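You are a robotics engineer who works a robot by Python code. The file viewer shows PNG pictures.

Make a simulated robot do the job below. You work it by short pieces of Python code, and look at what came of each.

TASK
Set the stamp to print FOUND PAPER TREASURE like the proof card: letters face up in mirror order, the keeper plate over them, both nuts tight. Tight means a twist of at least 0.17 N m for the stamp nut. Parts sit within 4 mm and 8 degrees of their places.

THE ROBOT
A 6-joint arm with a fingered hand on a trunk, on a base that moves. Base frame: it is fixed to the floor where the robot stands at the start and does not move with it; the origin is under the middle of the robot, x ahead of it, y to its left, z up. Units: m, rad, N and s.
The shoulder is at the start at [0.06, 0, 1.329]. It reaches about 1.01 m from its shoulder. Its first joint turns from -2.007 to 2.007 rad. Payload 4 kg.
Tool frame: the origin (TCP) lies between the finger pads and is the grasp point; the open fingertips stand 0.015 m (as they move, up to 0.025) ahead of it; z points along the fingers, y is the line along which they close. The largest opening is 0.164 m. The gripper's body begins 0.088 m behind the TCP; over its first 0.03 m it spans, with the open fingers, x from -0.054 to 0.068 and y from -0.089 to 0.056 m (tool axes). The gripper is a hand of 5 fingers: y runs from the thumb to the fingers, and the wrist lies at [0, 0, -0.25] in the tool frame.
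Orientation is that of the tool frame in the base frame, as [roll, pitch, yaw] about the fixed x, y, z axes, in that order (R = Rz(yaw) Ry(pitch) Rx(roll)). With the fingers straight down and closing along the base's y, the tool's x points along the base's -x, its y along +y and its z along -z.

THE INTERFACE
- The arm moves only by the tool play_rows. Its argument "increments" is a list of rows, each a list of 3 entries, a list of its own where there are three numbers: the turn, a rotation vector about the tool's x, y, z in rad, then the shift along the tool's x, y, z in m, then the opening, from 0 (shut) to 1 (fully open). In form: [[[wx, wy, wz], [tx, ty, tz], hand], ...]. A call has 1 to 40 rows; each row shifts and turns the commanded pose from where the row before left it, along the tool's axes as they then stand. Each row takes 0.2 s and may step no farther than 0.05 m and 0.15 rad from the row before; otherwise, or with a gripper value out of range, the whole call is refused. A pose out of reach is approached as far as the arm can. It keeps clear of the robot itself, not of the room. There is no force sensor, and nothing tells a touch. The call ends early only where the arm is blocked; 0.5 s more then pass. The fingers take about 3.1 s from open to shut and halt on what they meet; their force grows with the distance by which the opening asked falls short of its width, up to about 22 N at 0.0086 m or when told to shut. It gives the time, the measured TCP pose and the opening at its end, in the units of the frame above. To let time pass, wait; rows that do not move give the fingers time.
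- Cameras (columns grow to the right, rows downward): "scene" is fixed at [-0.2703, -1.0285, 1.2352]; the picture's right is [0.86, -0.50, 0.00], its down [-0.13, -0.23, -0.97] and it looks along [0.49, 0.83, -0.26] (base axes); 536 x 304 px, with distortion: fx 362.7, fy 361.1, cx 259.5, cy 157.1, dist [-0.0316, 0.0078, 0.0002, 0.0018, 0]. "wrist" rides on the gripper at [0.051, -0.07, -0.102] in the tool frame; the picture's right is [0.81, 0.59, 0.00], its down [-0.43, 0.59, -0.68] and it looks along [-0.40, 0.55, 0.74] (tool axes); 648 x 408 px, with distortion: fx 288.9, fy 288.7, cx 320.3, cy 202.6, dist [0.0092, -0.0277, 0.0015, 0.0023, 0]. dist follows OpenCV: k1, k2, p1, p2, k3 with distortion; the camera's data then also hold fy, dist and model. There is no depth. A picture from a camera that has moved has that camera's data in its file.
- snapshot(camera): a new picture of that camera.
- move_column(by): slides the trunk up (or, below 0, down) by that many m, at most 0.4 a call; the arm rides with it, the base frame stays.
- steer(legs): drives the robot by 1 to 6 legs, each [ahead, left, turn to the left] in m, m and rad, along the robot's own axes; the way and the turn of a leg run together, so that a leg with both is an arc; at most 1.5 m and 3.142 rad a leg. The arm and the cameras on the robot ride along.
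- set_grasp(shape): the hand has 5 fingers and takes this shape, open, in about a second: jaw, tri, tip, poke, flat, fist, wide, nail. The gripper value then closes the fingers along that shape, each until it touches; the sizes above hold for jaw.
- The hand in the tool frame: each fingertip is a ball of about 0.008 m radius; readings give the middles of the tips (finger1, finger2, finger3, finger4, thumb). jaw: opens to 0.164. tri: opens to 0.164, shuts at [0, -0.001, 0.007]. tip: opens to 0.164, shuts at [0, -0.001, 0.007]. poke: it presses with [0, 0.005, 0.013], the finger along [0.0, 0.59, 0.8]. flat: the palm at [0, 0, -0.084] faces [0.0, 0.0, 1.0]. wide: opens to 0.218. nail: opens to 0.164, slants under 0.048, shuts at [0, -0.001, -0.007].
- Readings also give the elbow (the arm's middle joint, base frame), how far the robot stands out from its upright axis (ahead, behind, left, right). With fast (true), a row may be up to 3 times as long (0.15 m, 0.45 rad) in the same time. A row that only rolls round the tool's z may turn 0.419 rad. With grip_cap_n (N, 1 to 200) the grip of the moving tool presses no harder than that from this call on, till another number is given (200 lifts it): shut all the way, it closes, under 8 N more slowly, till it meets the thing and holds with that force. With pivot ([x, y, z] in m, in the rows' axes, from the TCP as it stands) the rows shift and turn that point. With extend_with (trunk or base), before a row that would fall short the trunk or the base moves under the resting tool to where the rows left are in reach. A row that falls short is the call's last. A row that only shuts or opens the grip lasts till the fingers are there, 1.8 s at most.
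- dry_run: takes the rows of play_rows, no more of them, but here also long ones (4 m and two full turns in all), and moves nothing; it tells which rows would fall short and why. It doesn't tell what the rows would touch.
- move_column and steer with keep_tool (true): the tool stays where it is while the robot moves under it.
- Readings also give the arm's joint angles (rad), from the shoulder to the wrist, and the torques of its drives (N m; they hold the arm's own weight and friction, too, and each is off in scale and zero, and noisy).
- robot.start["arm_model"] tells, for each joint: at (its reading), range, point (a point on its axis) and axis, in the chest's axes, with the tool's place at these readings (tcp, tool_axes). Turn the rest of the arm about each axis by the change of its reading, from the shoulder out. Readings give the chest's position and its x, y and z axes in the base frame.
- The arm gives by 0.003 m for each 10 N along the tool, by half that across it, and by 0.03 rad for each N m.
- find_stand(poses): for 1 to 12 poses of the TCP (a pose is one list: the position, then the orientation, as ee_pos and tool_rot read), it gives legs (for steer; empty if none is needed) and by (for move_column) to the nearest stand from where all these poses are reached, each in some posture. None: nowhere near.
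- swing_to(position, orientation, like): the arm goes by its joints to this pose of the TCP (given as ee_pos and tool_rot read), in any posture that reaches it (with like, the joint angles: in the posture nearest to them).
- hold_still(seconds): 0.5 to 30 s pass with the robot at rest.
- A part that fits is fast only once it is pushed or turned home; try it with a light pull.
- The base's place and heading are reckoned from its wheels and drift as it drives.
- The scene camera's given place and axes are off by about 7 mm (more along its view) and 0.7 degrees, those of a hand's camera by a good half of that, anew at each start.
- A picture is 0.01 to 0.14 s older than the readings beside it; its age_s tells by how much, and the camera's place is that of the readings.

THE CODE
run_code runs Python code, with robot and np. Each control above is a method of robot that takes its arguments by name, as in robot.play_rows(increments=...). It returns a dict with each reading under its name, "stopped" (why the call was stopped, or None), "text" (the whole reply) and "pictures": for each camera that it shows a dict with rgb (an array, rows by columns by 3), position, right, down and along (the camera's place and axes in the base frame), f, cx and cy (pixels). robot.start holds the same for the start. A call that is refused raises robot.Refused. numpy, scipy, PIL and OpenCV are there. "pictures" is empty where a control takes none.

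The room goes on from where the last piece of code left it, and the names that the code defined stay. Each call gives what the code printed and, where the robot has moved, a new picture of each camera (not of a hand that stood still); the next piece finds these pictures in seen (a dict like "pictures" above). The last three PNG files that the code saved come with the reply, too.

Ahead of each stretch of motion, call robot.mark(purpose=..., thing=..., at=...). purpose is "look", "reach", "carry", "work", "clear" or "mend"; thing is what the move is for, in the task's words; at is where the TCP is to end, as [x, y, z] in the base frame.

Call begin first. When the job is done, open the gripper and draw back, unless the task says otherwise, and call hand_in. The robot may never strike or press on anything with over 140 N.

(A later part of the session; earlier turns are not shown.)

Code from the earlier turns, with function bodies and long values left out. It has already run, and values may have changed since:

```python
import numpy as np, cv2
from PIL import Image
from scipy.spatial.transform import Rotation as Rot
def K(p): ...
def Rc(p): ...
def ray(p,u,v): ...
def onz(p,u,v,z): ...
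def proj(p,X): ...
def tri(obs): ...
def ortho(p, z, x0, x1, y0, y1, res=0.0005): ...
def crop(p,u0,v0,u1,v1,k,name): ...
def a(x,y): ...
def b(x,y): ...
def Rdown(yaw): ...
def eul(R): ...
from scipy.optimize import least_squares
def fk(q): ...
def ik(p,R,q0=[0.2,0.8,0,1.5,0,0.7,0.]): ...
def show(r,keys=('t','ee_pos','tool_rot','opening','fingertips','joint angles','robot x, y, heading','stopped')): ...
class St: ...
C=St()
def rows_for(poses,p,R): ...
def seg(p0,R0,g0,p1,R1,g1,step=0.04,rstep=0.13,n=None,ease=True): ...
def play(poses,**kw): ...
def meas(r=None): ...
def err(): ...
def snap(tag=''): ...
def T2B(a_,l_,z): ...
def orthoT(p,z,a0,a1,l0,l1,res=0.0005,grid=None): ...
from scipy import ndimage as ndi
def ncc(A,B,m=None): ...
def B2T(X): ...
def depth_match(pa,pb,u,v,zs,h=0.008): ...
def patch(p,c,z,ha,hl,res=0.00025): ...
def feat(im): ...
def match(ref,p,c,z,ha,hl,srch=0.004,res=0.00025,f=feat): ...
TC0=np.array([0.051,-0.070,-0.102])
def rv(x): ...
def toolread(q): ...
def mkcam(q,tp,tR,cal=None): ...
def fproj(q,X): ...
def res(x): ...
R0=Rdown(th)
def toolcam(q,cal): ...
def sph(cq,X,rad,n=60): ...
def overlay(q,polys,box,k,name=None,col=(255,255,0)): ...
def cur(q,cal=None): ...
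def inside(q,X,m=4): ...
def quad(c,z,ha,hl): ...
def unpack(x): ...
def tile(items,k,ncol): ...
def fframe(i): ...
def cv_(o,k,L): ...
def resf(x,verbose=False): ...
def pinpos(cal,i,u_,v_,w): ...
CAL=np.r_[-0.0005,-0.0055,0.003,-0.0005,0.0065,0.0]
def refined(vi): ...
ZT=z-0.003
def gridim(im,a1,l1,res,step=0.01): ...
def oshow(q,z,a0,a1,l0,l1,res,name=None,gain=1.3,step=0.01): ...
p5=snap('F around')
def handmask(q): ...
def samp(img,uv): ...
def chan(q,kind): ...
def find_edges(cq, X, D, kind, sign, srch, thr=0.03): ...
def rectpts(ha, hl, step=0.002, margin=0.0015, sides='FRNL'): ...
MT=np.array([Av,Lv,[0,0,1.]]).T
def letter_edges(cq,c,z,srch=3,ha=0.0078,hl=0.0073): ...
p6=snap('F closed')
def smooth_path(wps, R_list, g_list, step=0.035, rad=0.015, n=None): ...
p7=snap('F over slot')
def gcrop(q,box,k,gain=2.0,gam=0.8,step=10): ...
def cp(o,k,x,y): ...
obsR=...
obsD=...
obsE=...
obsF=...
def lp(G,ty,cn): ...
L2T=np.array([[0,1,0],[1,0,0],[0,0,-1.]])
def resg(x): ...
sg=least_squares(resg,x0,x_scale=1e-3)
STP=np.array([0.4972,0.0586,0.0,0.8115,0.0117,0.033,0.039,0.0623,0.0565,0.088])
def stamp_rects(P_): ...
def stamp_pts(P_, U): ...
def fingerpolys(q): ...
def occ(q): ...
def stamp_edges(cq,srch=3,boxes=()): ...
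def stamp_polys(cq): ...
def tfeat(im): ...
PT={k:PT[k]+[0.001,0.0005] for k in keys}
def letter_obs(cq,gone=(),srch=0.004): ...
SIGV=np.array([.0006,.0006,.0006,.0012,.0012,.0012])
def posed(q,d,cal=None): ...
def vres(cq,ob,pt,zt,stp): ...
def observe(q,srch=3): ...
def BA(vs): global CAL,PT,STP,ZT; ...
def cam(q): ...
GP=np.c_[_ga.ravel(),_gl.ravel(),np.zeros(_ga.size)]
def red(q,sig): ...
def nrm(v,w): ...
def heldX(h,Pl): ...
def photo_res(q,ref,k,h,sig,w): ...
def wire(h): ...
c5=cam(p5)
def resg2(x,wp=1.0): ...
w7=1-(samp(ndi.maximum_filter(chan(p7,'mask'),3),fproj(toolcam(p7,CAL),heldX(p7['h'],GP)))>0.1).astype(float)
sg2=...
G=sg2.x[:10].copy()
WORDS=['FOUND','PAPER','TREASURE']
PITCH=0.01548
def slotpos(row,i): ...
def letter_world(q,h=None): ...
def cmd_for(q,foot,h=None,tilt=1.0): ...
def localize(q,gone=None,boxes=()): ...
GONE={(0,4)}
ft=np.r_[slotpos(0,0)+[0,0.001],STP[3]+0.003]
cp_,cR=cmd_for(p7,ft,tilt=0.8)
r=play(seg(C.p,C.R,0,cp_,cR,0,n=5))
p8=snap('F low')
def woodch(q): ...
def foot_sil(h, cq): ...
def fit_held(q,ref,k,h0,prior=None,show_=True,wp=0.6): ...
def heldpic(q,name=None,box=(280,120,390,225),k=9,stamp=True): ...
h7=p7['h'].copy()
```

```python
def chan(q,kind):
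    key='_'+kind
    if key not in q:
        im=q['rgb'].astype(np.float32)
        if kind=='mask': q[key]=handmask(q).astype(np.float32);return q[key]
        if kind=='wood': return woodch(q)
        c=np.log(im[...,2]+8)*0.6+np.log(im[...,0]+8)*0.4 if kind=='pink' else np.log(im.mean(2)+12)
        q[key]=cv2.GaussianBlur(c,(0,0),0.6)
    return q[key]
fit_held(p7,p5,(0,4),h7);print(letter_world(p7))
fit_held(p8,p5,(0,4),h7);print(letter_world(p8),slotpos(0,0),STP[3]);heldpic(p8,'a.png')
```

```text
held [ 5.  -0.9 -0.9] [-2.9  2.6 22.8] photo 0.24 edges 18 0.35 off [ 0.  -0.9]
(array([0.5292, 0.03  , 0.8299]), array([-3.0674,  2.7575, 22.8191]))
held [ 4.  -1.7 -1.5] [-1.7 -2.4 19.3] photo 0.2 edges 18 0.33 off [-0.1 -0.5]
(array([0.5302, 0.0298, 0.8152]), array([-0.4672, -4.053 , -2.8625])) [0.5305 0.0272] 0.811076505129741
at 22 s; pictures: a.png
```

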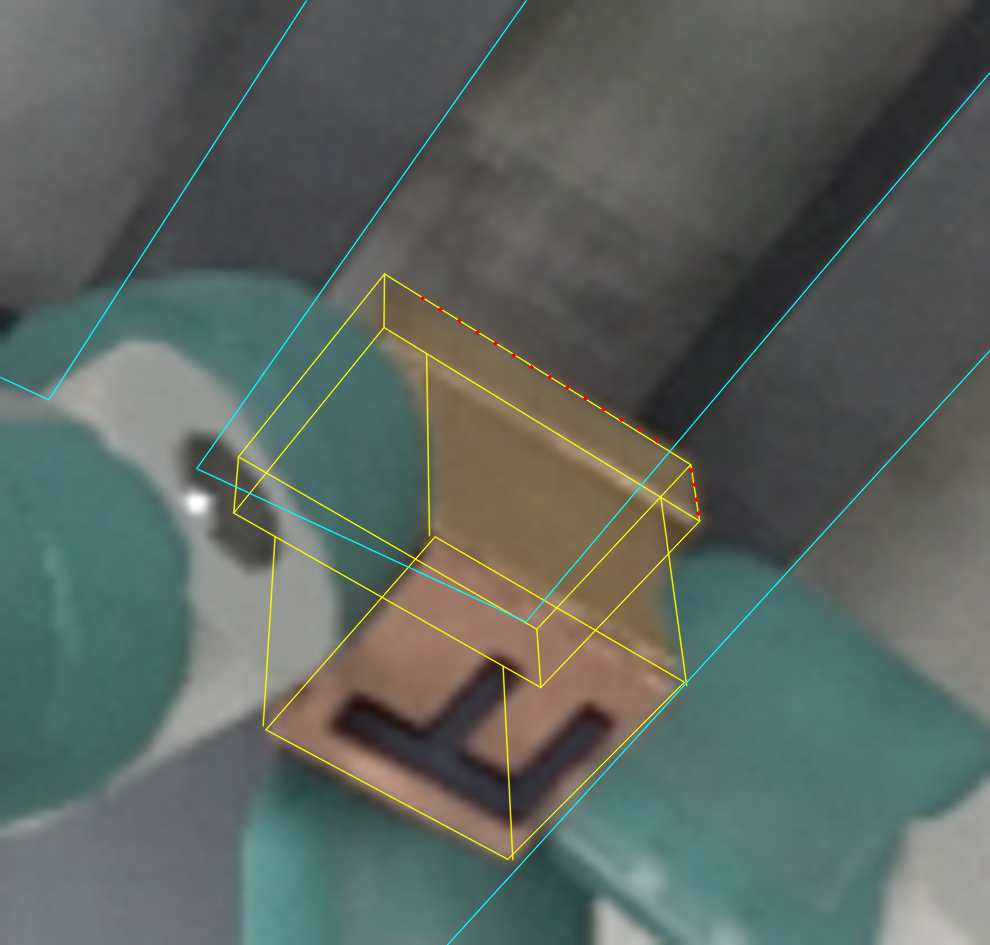

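```python
ft=np.r_[slotpos(0,0)+[0,0.001],STP[3]+0.002]
cp_,cR=cmd_for(p8,ft,tilt=0.6);print(B2T(cp_-C.p)*1000)
r=play(seg(C.p,C.R,0.068,cp_,cR,0.068,n=2),grip_cap_n=200);show(r);print(err())
p9=snap('F rim');localize(p9);fit_held(p9,p5,(0,4),p8['h']);print(letter_world(p9),slotpos(0,0),STP[3]);heldpic(p9,'a.png')
```

```text
[ 1.7193 -1.5077 -2.1001]
t 22.4
ee_pos [0.5017, -0.1732, 0.8339]
tool_rot [-3.114, -0.017, 0.854]
opening 0.0125
fingertips [[0.0927, -0.0297, 0.0037], [0.0085, 0.0095, 0.0042], [-0.0069, 0.0111, 0.0061], [-0.0933, -0.0305, 0.0034], [0.0008, -0.0146, 0.0069]]
joint angles [0.325, 0.475, 0.0, 2.19, 0.056, 0.496, 0.342]
robot x, y, heading [0.045, -0.0503, -0.006]
stopped None
('pos err mm', array([-1.8,  0.9,  1.6]), 'rot err mrad', array([-1.3,  0.3,  0.7]))
loc F rim L 0 S 132 rms 1.24 d [ 0.  -0.3 -0.1 -0.4  0.7 -1.5] vs cmd [-1.5  0.3  2.2]
held [ 3.4 -3.6 -1.5] [-0.  -7.4 18. ] photo 0.2 edges 17 0.34 off [-0.5 -0.4]
(array([0.5308, 0.029 , 0.814 ]), array([ 0.1394, -6.1121, -1.4354])) [0.5305 0.0272] 0.811076505129741
at 22 s; pictures: scene, wrist, a.png
```

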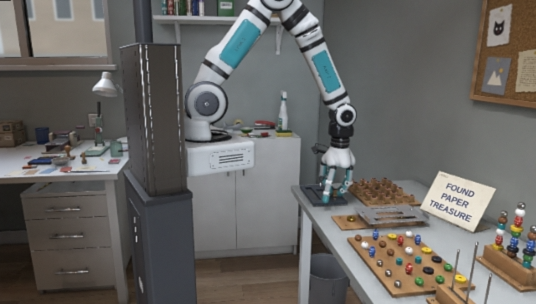

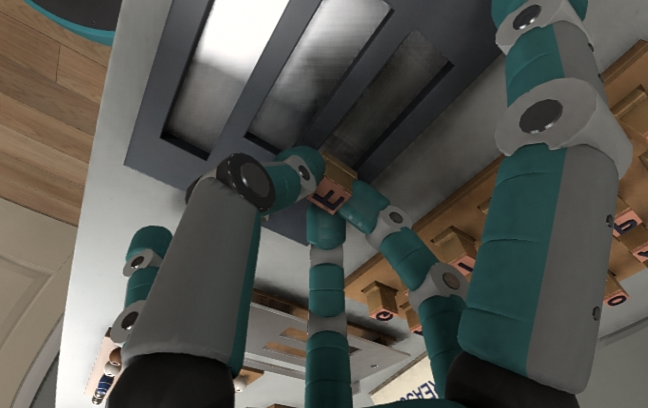

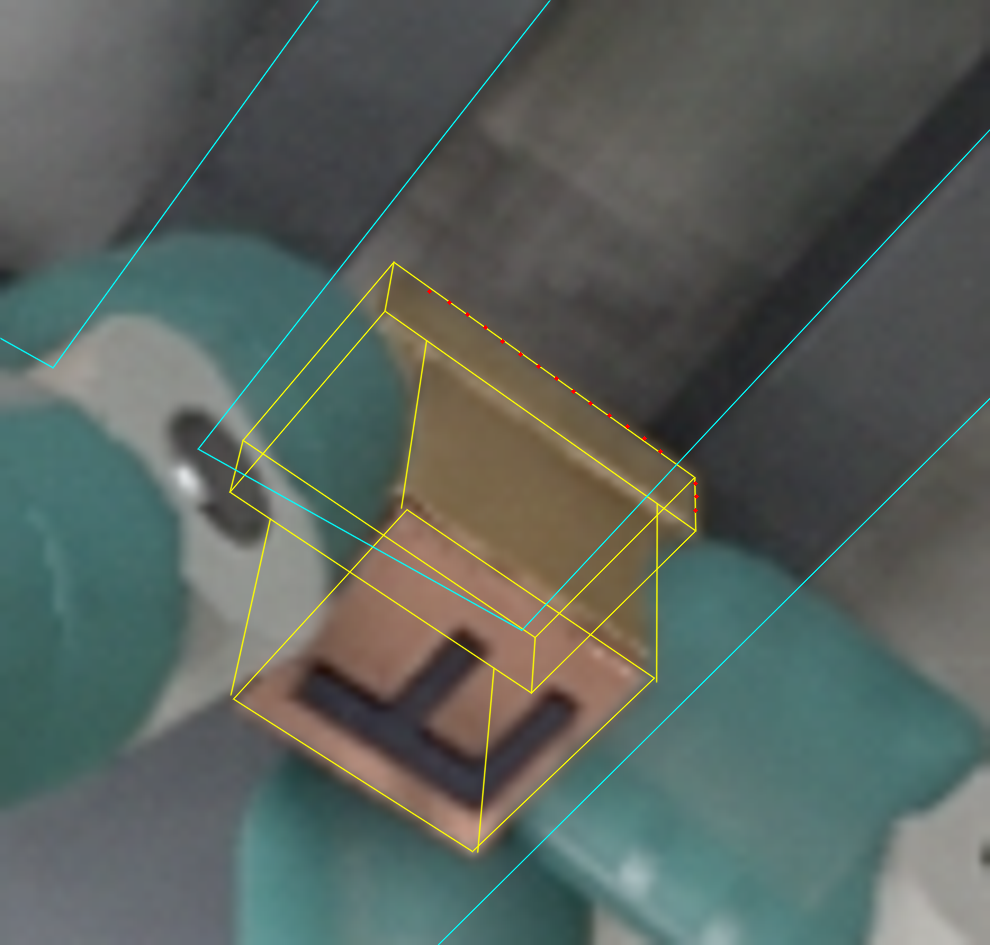

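```python
c1,R1=cmd_for(p9,np.r_[slotpos(0,0)+[0,0.001],STP[3]+0.001],tilt=0.8)
c2,R2=cmd_for(p9,np.r_[slotpos(0,0)+[0,0.0003],STP[3]-0.0055],tilt=0.8)
r=play(seg(C.p,C.R,C.g,c1,R1,C.g,n=2)+seg(c1,R1,C.g,c2,R2,C.g,n=3));show(r);print(err())
p10=snap('F in');localize(p10);fit_held(p10,p5,(0,4),p9['h']);print(letter_world(p10),slotpos(0,0),STP[3]);heldpic(p10,'a.png')
```

```text
t 23.9
ee_pos [0.505, -0.1735, 0.833]
tool_rot [-3.047, 0.01, 0.882]
opening 0.0139
fingertips [[0.0973, -0.0314, 0.0007], [0.0074, 0.0066, 0.0033], [-0.0078, 0.0084, 0.0054], [-0.0979, -0.0326, 0.0006], [0.0, -0.0181, 0.008]]
joint angles [0.326, 0.52, 0.0, 2.115, 0.042, 0.597, 0.328]
robot x, y, heading [0.045, -0.0503, -0.006]
stopped None
('pos err mm', array([0.6, 2.4, 9.2]), 'rot err mrad', array([-2. , -9.3,  2.1]))
loc F in L 0 S 130 rms 1.15 d [ 0.6 -0.5 -0.3 -0.7  0.5 -0.6] vs cmd [1.1 1.1 8.5]
held [ 3.  -7.5 -3.8] [ -0.1 -10.2  17. ] photo 0.27 edges 17 0.33 off [-0.2 -0.6]
(array([0.5307, 0.0289, 0.8146]), array([-0.7019, -4.7663, -0.7926])) [0.5305 0.0272] 0.811076505129741
at 24 s; pictures: scene, wrist, a.png
```

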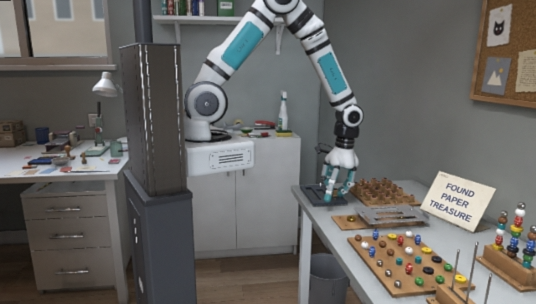

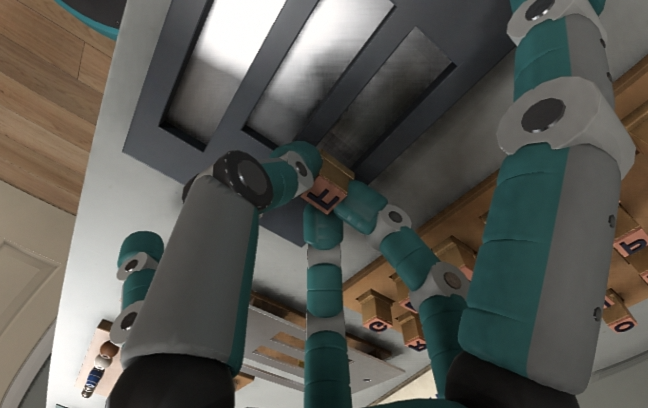

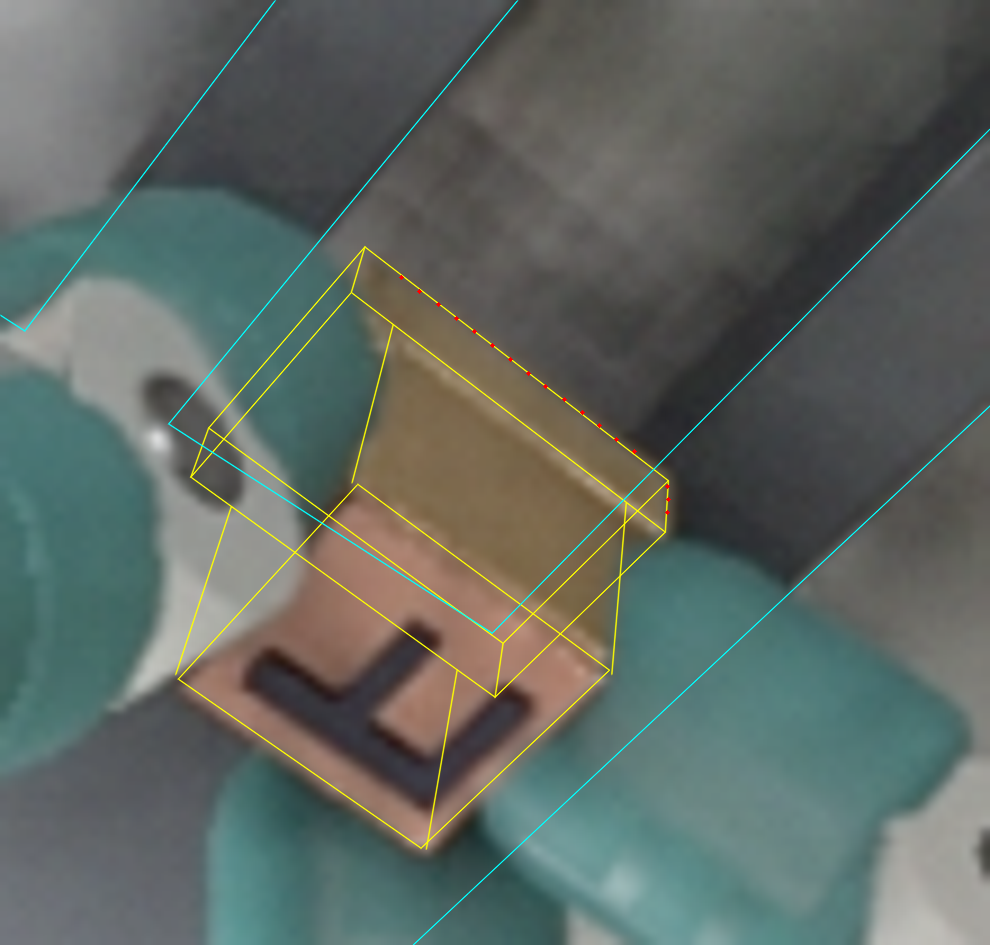

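```python
G0=G.copy()
cq=cam(p10);fb=cq['tp']+cq['tR']@heldX(p10['h'],[G[5],0,-G[6]])[0];kk=(STP[3]-cq['position'][2])/(fb[2]-cq['position'][2]);print('scale',kk,B2T(cq['position']+kk*(fb-cq['position'])))
print(C.last['joint torques'])
tgt=C.p+T2B(-0.002,0,0.0115)
robot.mark(purpose='mend',thing='letter F',at=[float(x) for x in tgt])
Rm=C.R@rv(0.4*Rot.from_matrix(C.R.T@p9['cmd'][1]).as_rotvec())
r=play(seg(C.p,C.R,C.g,tgt,Rm,C.g,n=3));show(r);print(err());print(r['joint torques'])
p11=snap('F eased');localize(p11);fit_held(p11,p5,(0,4),p10['h']);print(letter_world(p11),slotpos(0,0),STP[3]);heldpic(p11,'a.png')
Image.fromarray(gcrop(p11,(280,120,390,225),9)).save('b.png')
```

```text
scale 1.0360689619468093 [0.5433 0.0264 0.8111]
[1.5, -7.24, 1.83, -0.87, -0.54, -0.29, 0.18]
t 25.0
ee_pos [0.5009, -0.1748, 0.8369]
tool_rot [-3.064, 0.005, 0.871]
opening 0.0128
fingertips [[0.0911, -0.029, 0.0041], [0.0078, 0.011, 0.0055], [-0.0075, 0.0096, 0.0052], [-0.0911, -0.0286, 0.0036], [0.0002, -0.014, 0.0064]]
joint angles [0.33, 0.489, 0.0, 2.15, 0.044, 0.576, 0.333]
robot x, y, heading [0.045, -0.0504, -0.006]
stopped None
('pos err mm', array([-1.6,  0.4,  1.6]), 'rot err mrad', array([0.4, 5.7, 1.9]))
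[0.01, -16.03, 1.79, -5.15, -0.03, 0.01, 0.22]
loc F eased L 0 S 127 rms 1.25 d [ 0.7 -0.1  0.9 -0.5  1.1 -0.8] vs cmd [-1.2 -1.1  2.1]
held [ 3.2 -5.5 -4.5] [ 1.9 -4.  25.2] photo 1.14 edges 18 0.5 off [-2.3 -0.1]
(array([0.5265, 0.0277, 0.8201]), array([2.5478, 0.0615, 6.5952])) [0.5305 0.0272] 0.811076505129741
at 25 s; pictures: scene, wrist, a.png, b.png
```

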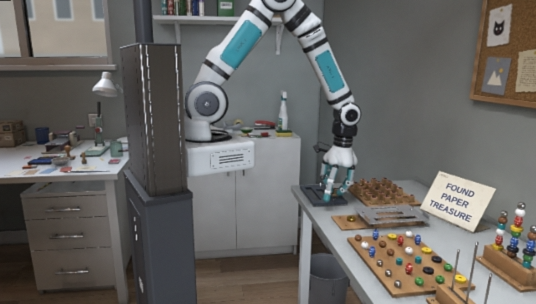

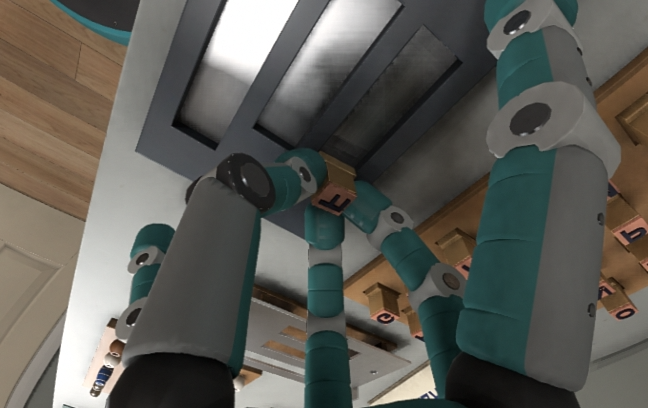

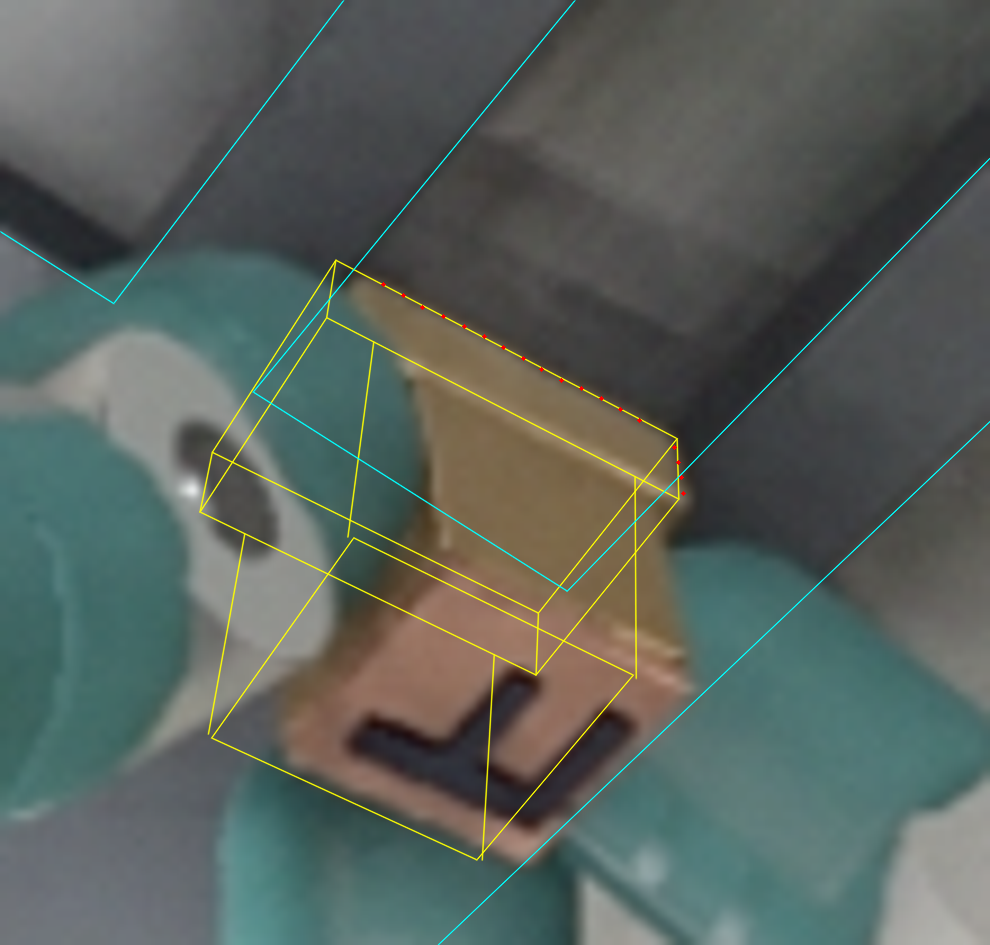

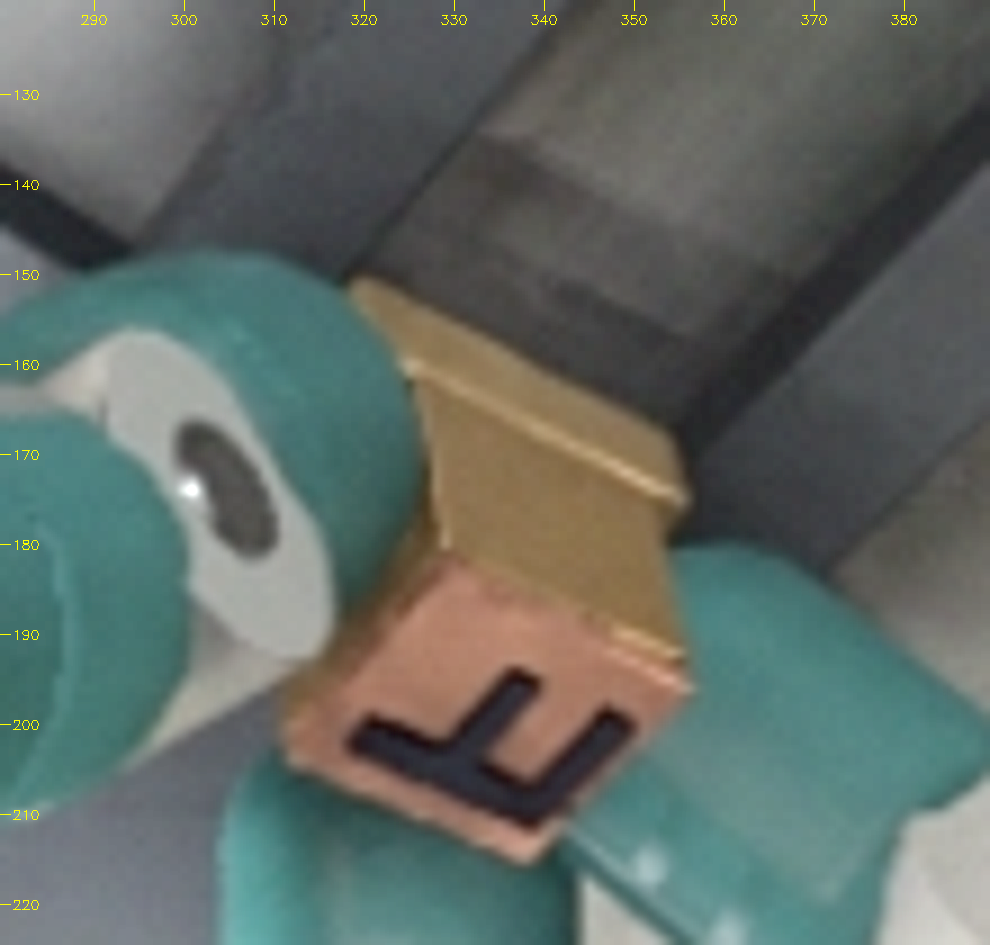

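```python
G=G0*1.036;print(G*1000)
def fit_held(q,ref,k,h0,zs=0.0002,wp=0.6,verbose=True):
    cq=toolcam(q,CAL);woodch(q);h=h0.copy();ex=np.array([0,0,1.03])
    mk=chan(q,'mask');cr=cam(ref)
    for it,(sig,srch) in enumerate(((3.0,6),(2.0,5),(1.2,3),(0.7,2),(0.7,1.5))):
        w=1-(samp(mk,fproj(cq,heldX(h,GP)))>0.1).astype(float)
        if it==0: w[:]=1
        T=nrm(samp(red(ref,sig),fproj(cr,(GP+[PT[k][0],PT[k][1],ZT])@MT.T)),w);I=red(q,sig)
        Pl,Dl=foot_sil(h,cq);e,n,ok,g=find_edges(cq,heldX(h,Pl),heldX(h,Dl)-h[:3],'wood',1,srch,thr=0.06)
        def f(x):
            hh=x[:6];ph=nrm(samp(I,fproj(cq,heldX(hh,GP*x[8]+[x[6],x[7],0]))),w)-T
            return np.concatenate([ph*wp,((fproj(cq,heldX(hh,Pl[ok]))-e[ok])*n[ok]).sum(1)/0.3 if ok.any() else [],x[6:8]/0.0002,[(x[8]-1.03)/0.01],(hh-h0)/[.004,.004,zs,.1,.1,.3]])
        so=least_squares(f,np.r_[h,ex],x_scale=[1e-3]*3+[.05]*3+[1e-3]*2+[.02],loss='soft_l1',f_scale=3);h=so.x[:6];ex=so.x[6:]
    q['h']=h;pr=so.fun[:len(GP)]/wp;q['hq']=np.sqrt((pr**2).mean());q['hn']=int(ok.sum())
    if verbose: print('held',(h[:3]*1000).round(1),np.degrees(h[3:]).round(1),'photo',q['hq'].round(2),'edges',q['hn'],np.sqrt((so.fun[len(GP):len(GP)+ok.sum()]**2).mean()).round(2),'off',(ex[:2]*1000).round(1),'scale',ex[2].round(3))
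    q['he']=e[ok];return h
cpos=TC0+CAL[:3];HA=h7.copy();HA[:3]=cpos+1.036*(h7[:3]-cpos);HA[2]=0.0026
fit_held(p7,p5,(0,4),HA);HA=p7['h'].copy()
hh=HA.copy();hh[2]=0.0022
fit_held(p11,p5,(0,4),hh);print(letter_world(p11),slotpos(0,0),STP[3]);heldpic(p11,'a.png')
```

```text
[ 7.931   7.5752  8.1852  7.4518 17.2233 11.0256 23.032  12.6724  9.1163
 21.0337]
held [2.9 2.  2.5] [-1.1  3.3 22.9] photo 0.26 edges 18 0.42 off [ 0.  -0.4] scale 1.034
held [2.3 2.2 2. ] [-1.2  4.6 20.2] photo 0.2 edges 18 0.36 off [ 0.1 -0.5] scale 1.05
(array([0.5294, 0.0237, 0.8125]), array([0.6387, 9.0074, 1.7479])) [0.5305 0.0272] 0.811076505129741
at 25 s; pictures: a.png
```

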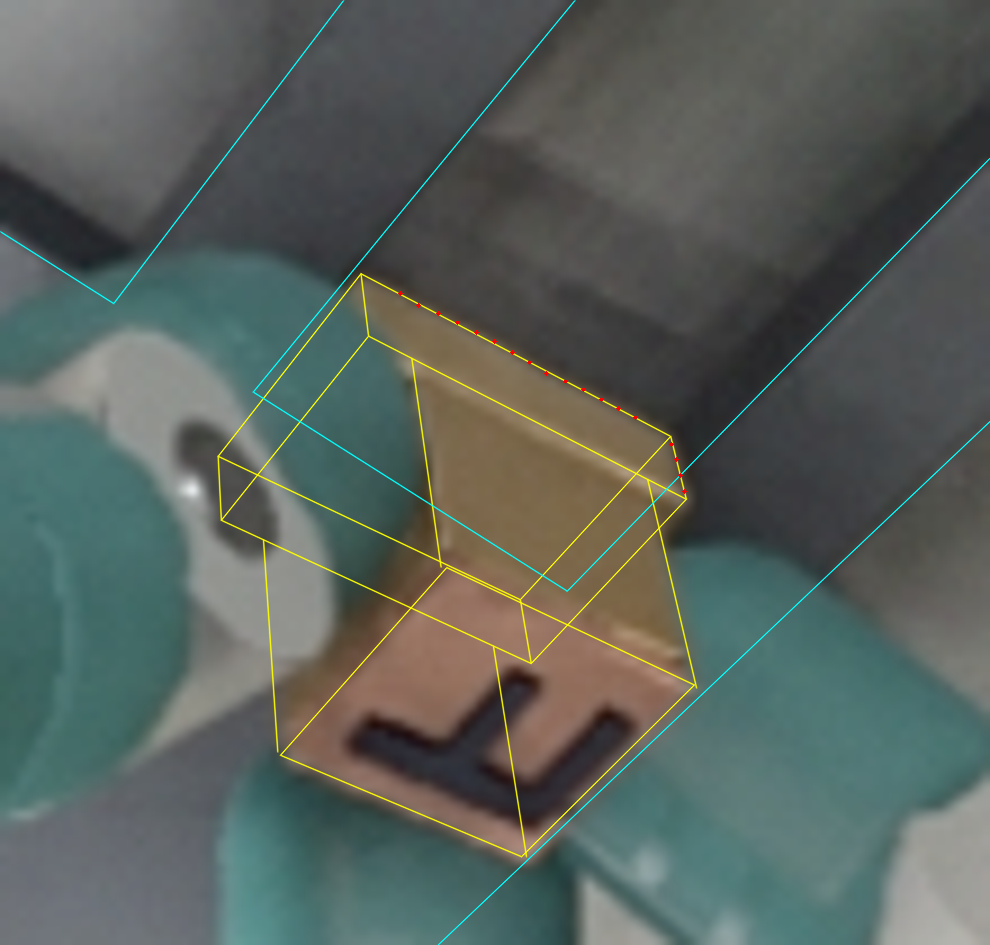

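```python
ft=np.r_[slotpos(0,0)+[0,0.0012],STP[3]+0.003]
cp_,cR=cmd_for(p11,ft,tilt=0.8);print(B2T(cp_-C.p)*1000)
robot.mark(purpose='carry',thing='letter F',at=[float(x) for x in cp_-[0,0,0.008]])
r=play(seg(C.p,C.R,C.g,cp_,cR,C.g,n=3));show(r);print(err());print(r['joint torques'])
p12=snap('F again');localize(p12);hh=p11['h'].copy();hh[2]=0.0015;fit_held(p12,p5,(0,4),hh);print(letter_world(p12),slotpos(0,0),STP[3]);heldpic(p12,'a.png')
```

```text
[-2.5081  5.099   1.514 ]
t 26.1
ee_pos [0.5003, -0.1685, 0.8389]
tool_rot [3.078, -0.036, 0.841]
opening 0.0128
fingertips [[0.0938, -0.0296, 0.0031], [0.0084, 0.0104, 0.006], [-0.0057, 0.0086, 0.0051], [-0.0928, -0.0295, 0.003], [-0.0005, -0.0148, 0.0064]]
joint angles [0.304, 0.421, 0.0, 2.271, 0.016, 0.375, 0.412]
robot x, y, heading [0.045, -0.0503, -0.006]
stopped None
('pos err mm', array([-1.8,  1. ,  2.1]), 'rot err mrad', array([ 2.6, -1.6, -1.8]))
[0.52, -14.18, 1.67, -5.59, -0.05, -0.12, 0.13]
loc F again L 1 S 133 rms 1.66 d [ 0.3 -0.2 -0.4 -1.1  0.3 -2.4] vs cmd [-0.9 -0.3  2.1]
held [2.2 0.5 1.4] [ 0.3  2.1 20.8] photo 0.21 edges 18 0.34 off [ 0.1 -0.3] scale 1.044
(array([0.5305, 0.0303, 0.8146]), array([ 1.2433, -2.1376,  0.5671])) [0.5305 0.0272] 0.811076505129741
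at 26 s; pictures: scene, wrist, a.png
```

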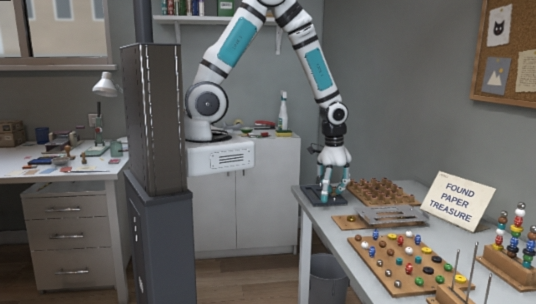

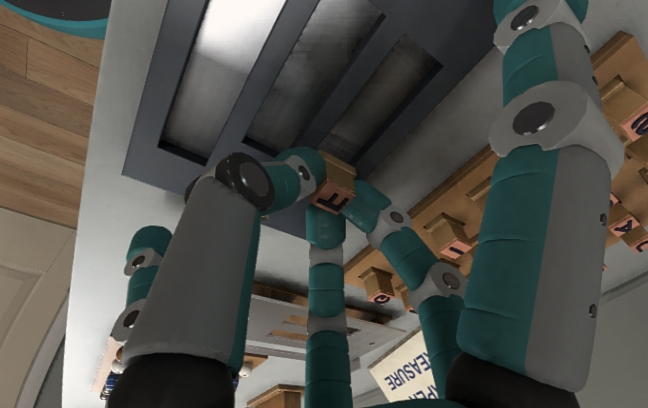

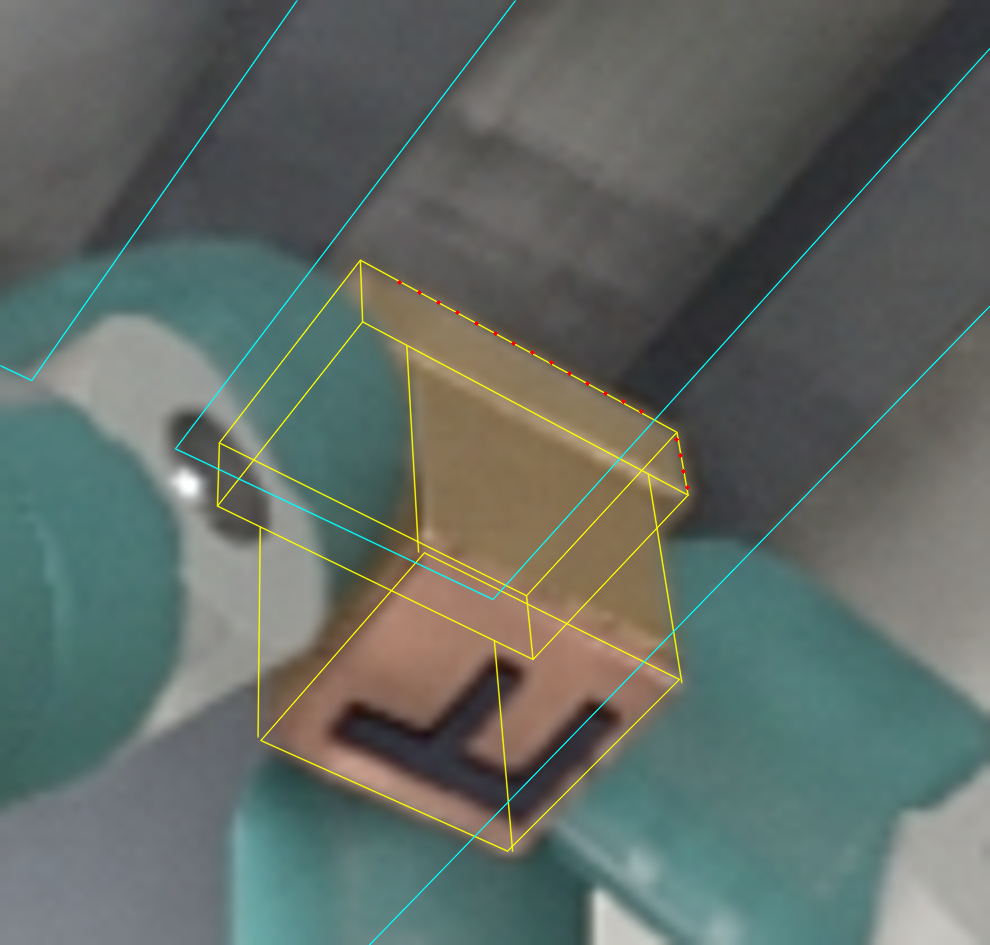

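```python
tg=C.p+T2B(-0.0001,-0.0008,-0.0062)
r=play(seg(C.p,C.R,C.g,tg,C.R,C.g,n=3));show(r,('ee_pos','opening','fingertips','joint torques'));print(err())
p13=snap('F in');localize(p13);fit_held(p13,p5,(0,4),p12['h']);print(letter_world(p13),slotpos(0,0),STP[3]);heldpic(p13,'a.png')
Image.fromarray(gcrop(p13,(280,120,390,225),9)).save('b.png')
```

```text
ee_pos [0.4997, -0.1695, 0.832]
opening 0.0128
fingertips [[0.0985, -0.0312, 0.0012], [0.0086, 0.0112, 0.0054], [-0.0062, 0.0097, 0.0054], [-0.0976, -0.0316, 0.0014], [-0.0005, -0.0148, 0.0064]]
joint torques [0.37, -15.3, 1.67, -4.53, 0.08, -0.08, 0.1]
('pos err mm', array([-2. ,  0.7,  1.4]), 'rot err mrad', array([ 1.7,  1.9, -0.8]))
loc F in L 0 S 131 rms 1.64 d [-0.2 -0.5 -0.3  0.4  4.5 -2.7] vs cmd [-1.2 -0.7  0.9]
held [2.4 1.4 1.3] [ 1.1  3.4 20.6] photo 0.2 edges 18 0.46 off [ 0.  -0.4] scale 1.038
(array([0.5304, 0.0293, 0.8074]), array([ 2.0845, -0.6432,  0.3577])) [0.5305 0.0272] 0.811076505129741
at 27 s; pictures: scene, wrist, a.png, b.png
```

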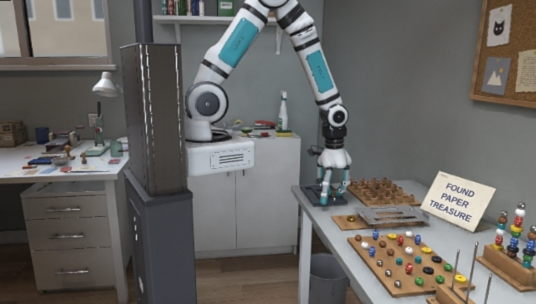

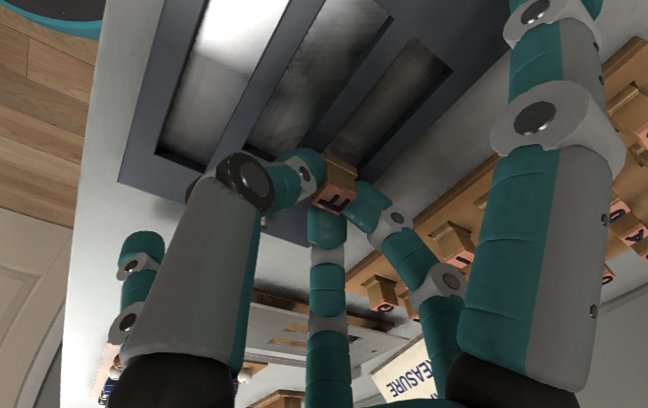

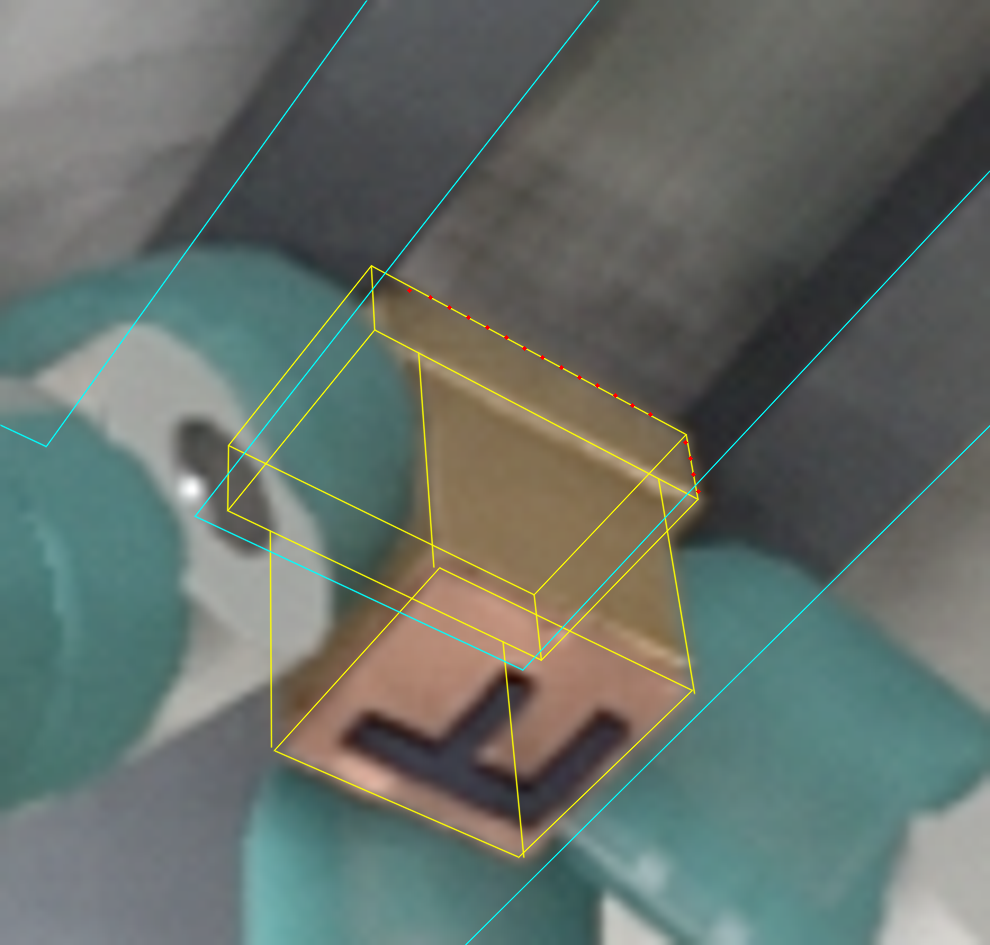

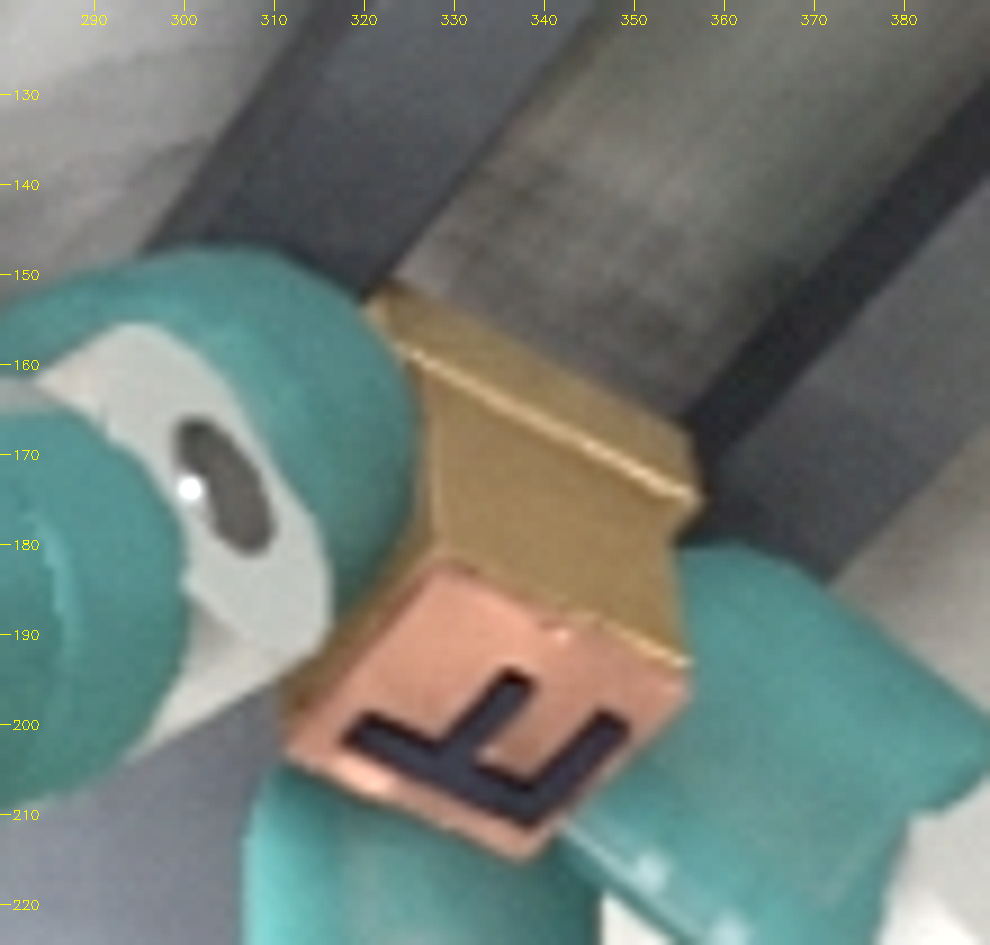

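```python
tg=C.p+T2B(0,-0.002,-0.002)
r=play(seg(C.p,C.R,C.g,tg,C.R,C.g,n=2));print(err())
robot.mark(purpose='clear',thing='letter F',at=[float(x) for x in tg+[0,0,0.035]])
r=play([(tg,C.R,0.145)]);show(r,('t','ee_pos','opening','fingertips','joint torques'));print(err())
p14=snap('F released');localize(p14)
Image.fromarray(gcrop(p14,(270,110,400,235),8)).save('b.png')
```

```text
('pos err mm', array([-0.8,  0.4,  1.3]), 'rot err mrad', array([ 1.7,  1.9, -0.8]))
t 29.2
ee_pos [0.5003, -0.1719, 0.8298]
opening 0.0242
fingertips [[0.0977, -0.0321, 0.0009], [0.0113, 0.0155, 0.0072], [-0.0092, 0.0149, 0.0058], [-0.0976, -0.0316, 0.0014], [-0.0003, -0.0214, 0.0062]]
joint torques [0.09, -14.78, 1.71, -4.7, 0.13, 0.04, 0.13]
('pos err mm', array([-0.7,  0.2,  1.2]), 'rot err mrad', array([ 1.7,  1.9, -0.8]))
loc F released L 0 S 133 rms 1.59 d [-0.  -0.8 -0.1 -0.2  2.8 -2.8] vs cmd [-0.9 -0.9  1.3]
at 29 s; pictures: scene, wrist, b.png
```

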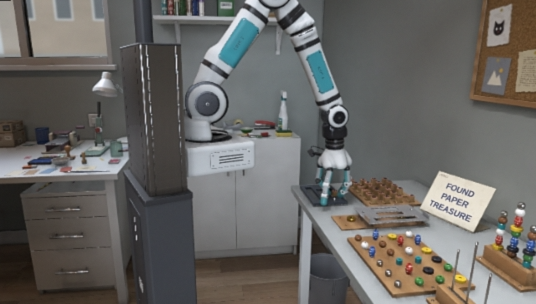

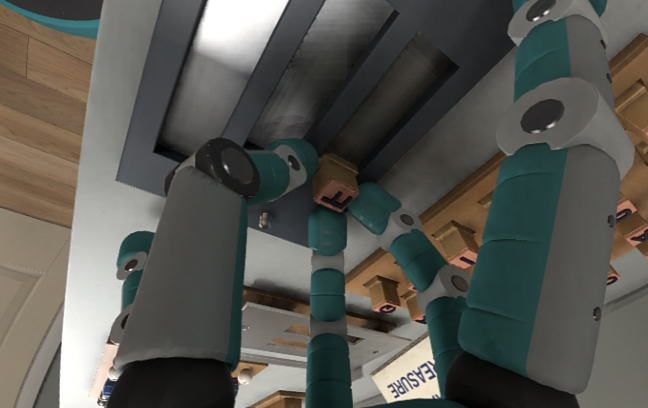

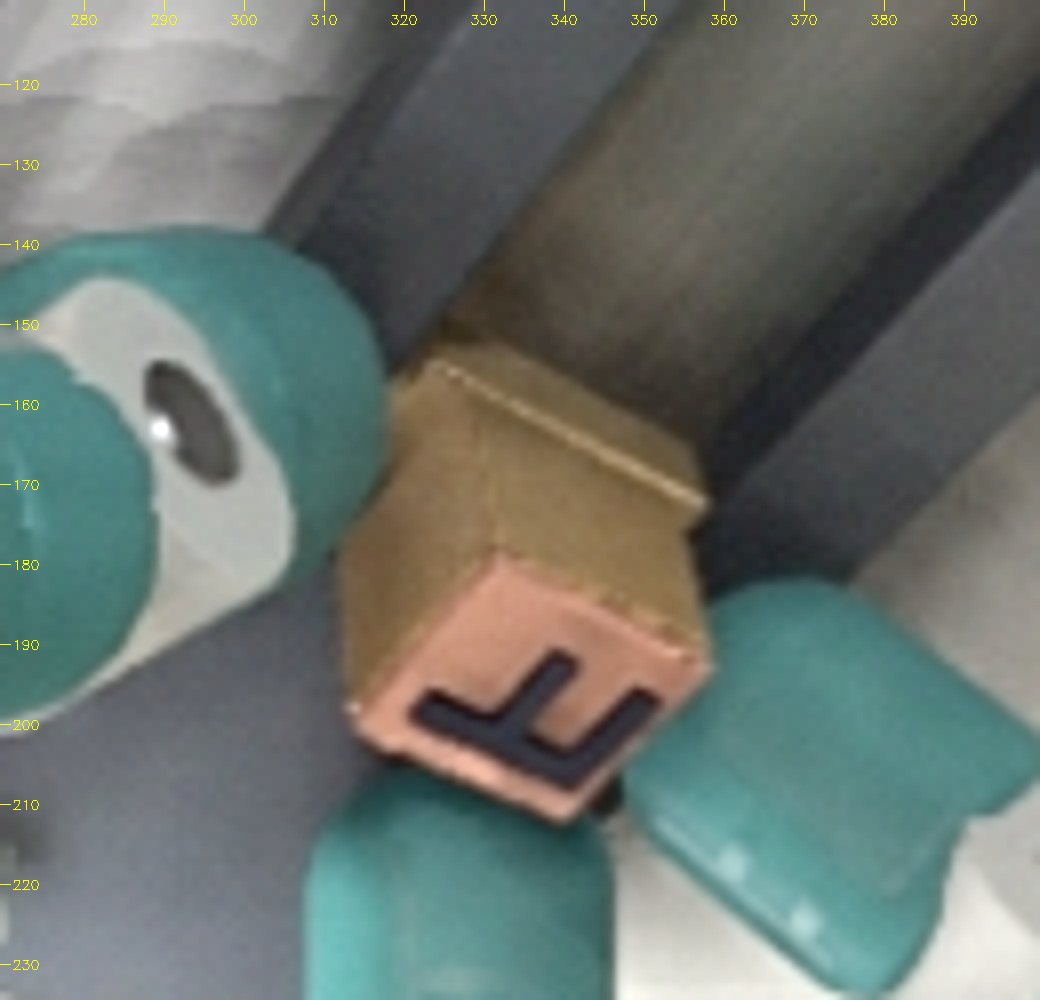

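```python
obsS=[('top','NL',503,555),('top','NR',350,728),('top','FR',565,825),('top','FL',715,663),('ft','NL',430,362),('ft','FL',708,500),('fb','FL',685,440)]
c14=cam(p14)
def fs(x,Gx):
    out=[]
    for ty,cn,u,v in obsS: out+=list(fproj(c14,MT@(rv([0,0,x[3]])@lp(Gx,ty,cn)+x[:3]))[0]-cp((270,110),8,u,v))
    return np.array(out)
for Gx in (G0,G):
    so=least_squares(lambda x:fs(x,Gx),[0.5305,0.027,0.827,0],x_scale=1e-3);print(so.x,'foot z',so.x[2]-Gx[6],so.fun.round(1))
print(B2T(c14['tp']))
hh=p13['h'].copy();hh[2]=0.003;fit_held(p14,p5,(0,4),hh);print(letter_world(p14))
```

```text
[0.5298 0.0293 0.8298 0.0122] foot z 0.8075770430368543 [-1.   0.3  0.  -0.2 -0.1 -0.9  0.  -0.  -0.3 -0.5  0.2  0.4  1.4  1.1]
[0.5321 0.0268 0.8264 0.0122] foot z 0.8033217756888165 [-1.   0.3  0.  -0.2 -0.1 -0.9  0.  -0.  -0.3 -0.5  0.2  0.4  1.4  1.1]
[0.5282 0.0244 0.8299]
held [4.  3.5 3.3] [-1.   6.1 15.6] photo 0.24 edges 18 2.15 off [-1.4 -0.2] scale 1.036
(array([0.5322, 0.0273, 0.804 ]), array([ 0.7559,  2.3011, -4.5281]))
at 29 s; pictures: none, as the robot has not moved
```

```python
G=G0*1.027
ims=[oshow(cam(q),ZT,0.730,0.772,-0.022,0.014,0.00006,gain=1.9,step=0.005) for q in (p5,p6)]
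Image.fromarray(np.hstack(ims)).save('a.png')
print(B2T(cam(p5)['position']),B2T(cam(p6)['position']),PT[0,4])
```

```text
[0.6836 0.0423 0.9324] [0.6834 0.0426 0.9313] [ 0.7568 -0.008 ]
at 29 s; pictures: a.png
```

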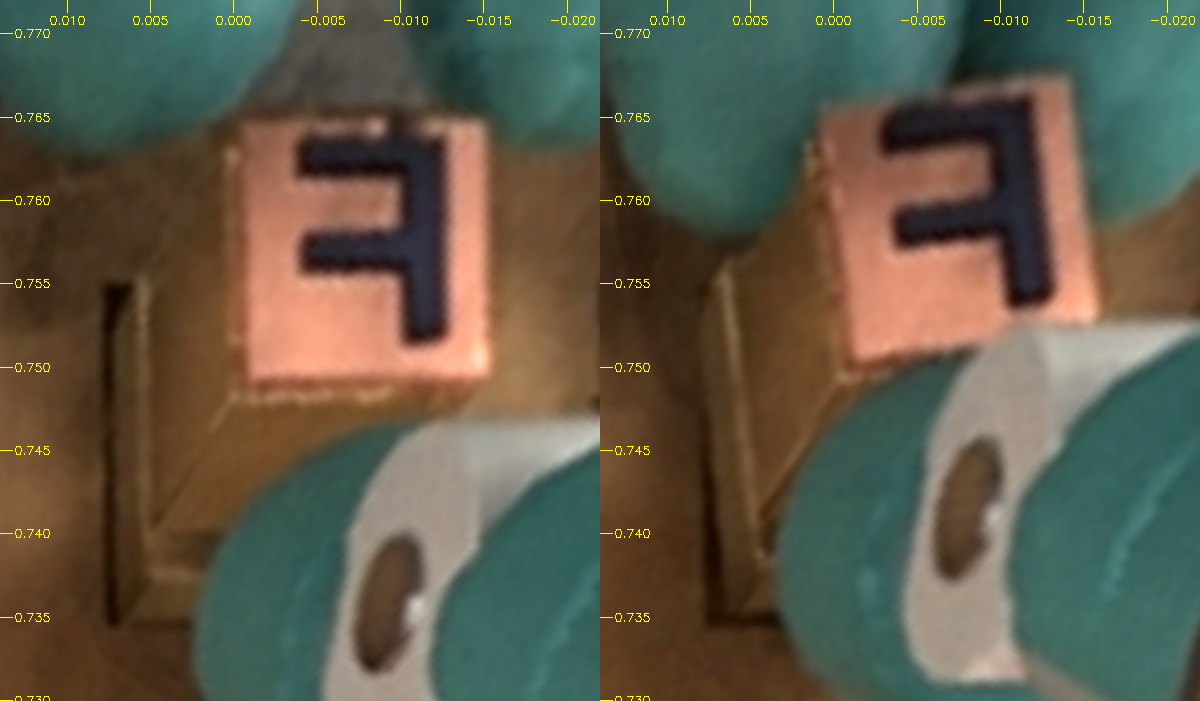

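```python
PSI=np.radians(-23.0)
RA=MT@rv([0,0,PSI])@L2T.T
PLACED={}   # (row,i)->(key, a,l)
PLACED[0,0]=((0,4),0.5312,0.0275)
def pick_xy(k,R=RA,cen=(0.0015,0.0005)):
    return T2B(PT[k][0],PT[k][1],0)-R@np.array([cen[0],cen[1],0])
k=(1,0);hv=pick_xy(k)+[0,0,ZT+0.005+0.020]
up=C.p+[0,0,0.030]
robot.mark(purpose='reach',thing='letter E',at=[float(x) for x in hv-[0,0,0.02]])
st=C.p+[0,0,0.012]
r=play([(C.p+[0,0,0.004],C.R,C.g),(st,C.R,C.g)]+smooth_path([st,up,np.r_[hv[:2],up[2]],hv],(C.R,RA),(C.g,0.18),rad=0.012));show(r);print(err())
q=snap('E hover');localize(q)
```

```text
t 32.6
ee_pos [0.7115, -0.1378, 0.8521]
tool_rot [-3.14, 0.002, 0.788]
opening 0.0276
fingertips [[0.1121, -0.0362, -0.0101], [0.0128, 0.0187, 0.0071], [-0.0138, 0.0179, 0.0066], [-0.1123, -0.0375, -0.0111], [-0.0008, -0.0218, 0.007]]
joint angles [0.148, 0.808, 0.0, 1.496, -0.002, 0.84, 0.635]
robot x, y, heading [0.045, -0.0503, -0.006]
stopped None
('pos err mm', array([-0.9,  0.6, -2.3]), 'rot err mrad', array([-0.3,  2.5, -2.6]))
loc E hover L 7 S 3 rms 1.16 d [-0.3 -0.4 -0.4 -0.2 -1.3  0.5] vs cmd [-0.9 -0.2 -2.7]
at 33 s; pictures: scene, wrist
```

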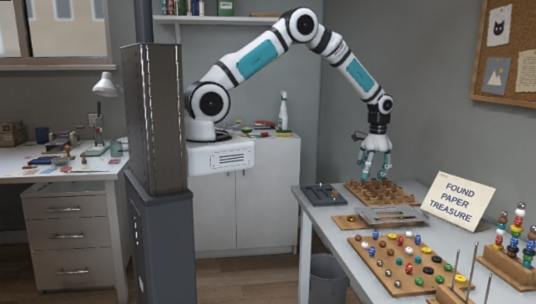

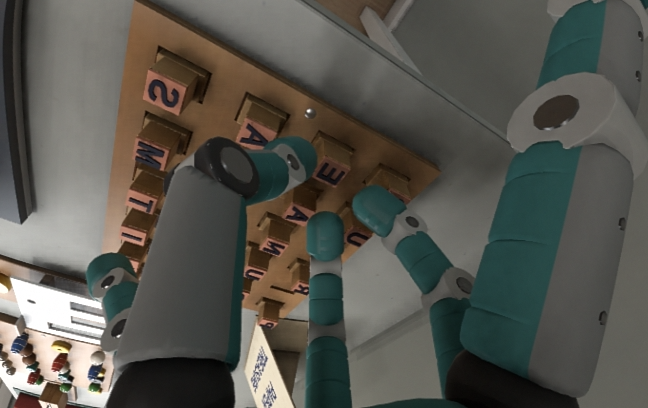

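```python
def in_tool(q,k):
    cq=cam(q);return cq['tR'].T@(T2B(*PT[k],ZT)-cq['tp'])
print(in_tool(q,k)*1000)
tg=pick_xy(k)+[0,0,ZT+0.0045]+T2B(0.001,0.0003,0)
r=play(seg(C.p,C.R,C.g,tg,RA,0.158,n=3));show(r,('ee_pos','opening','fingertips','joint torques'));print(err())
qa=snap('E around');localize(qa);print(in_tool(qa,k)*1000)
Image.fromarray(gcrop(qa,(250,100,420,260),6,gain=1.6)).save('b.png')
```

```text
[ 2.0391  1.2294 22.2531]
ee_pos [0.7111, -0.1377, 0.8339]
opening 0.0255
fingertips [[0.1126, -0.0364, -0.0114], [0.0119, 0.0174, 0.0072], [-0.0136, 0.017, 0.0058], [-0.1123, -0.0375, -0.0111], [0.0007, -0.022, 0.0074]]
joint torques [0.26, -24.38, 1.72, -7.7, 0.05, -0.16, 0.12]
('pos err mm', array([-2.3,  0.8, -0. ]), 'rot err mrad', array([-0.3,  2.5, -2.6]))
loc E around L 6 S 0 rms 0.86 d [-0.5 -0.  -0.6 -0.3 -0.7  1. ] vs cmd [-1.6 -1.  -0.6]
[2.4173 0.7631 3.9183]
at 34 s; pictures: scene, wrist, b.png
```

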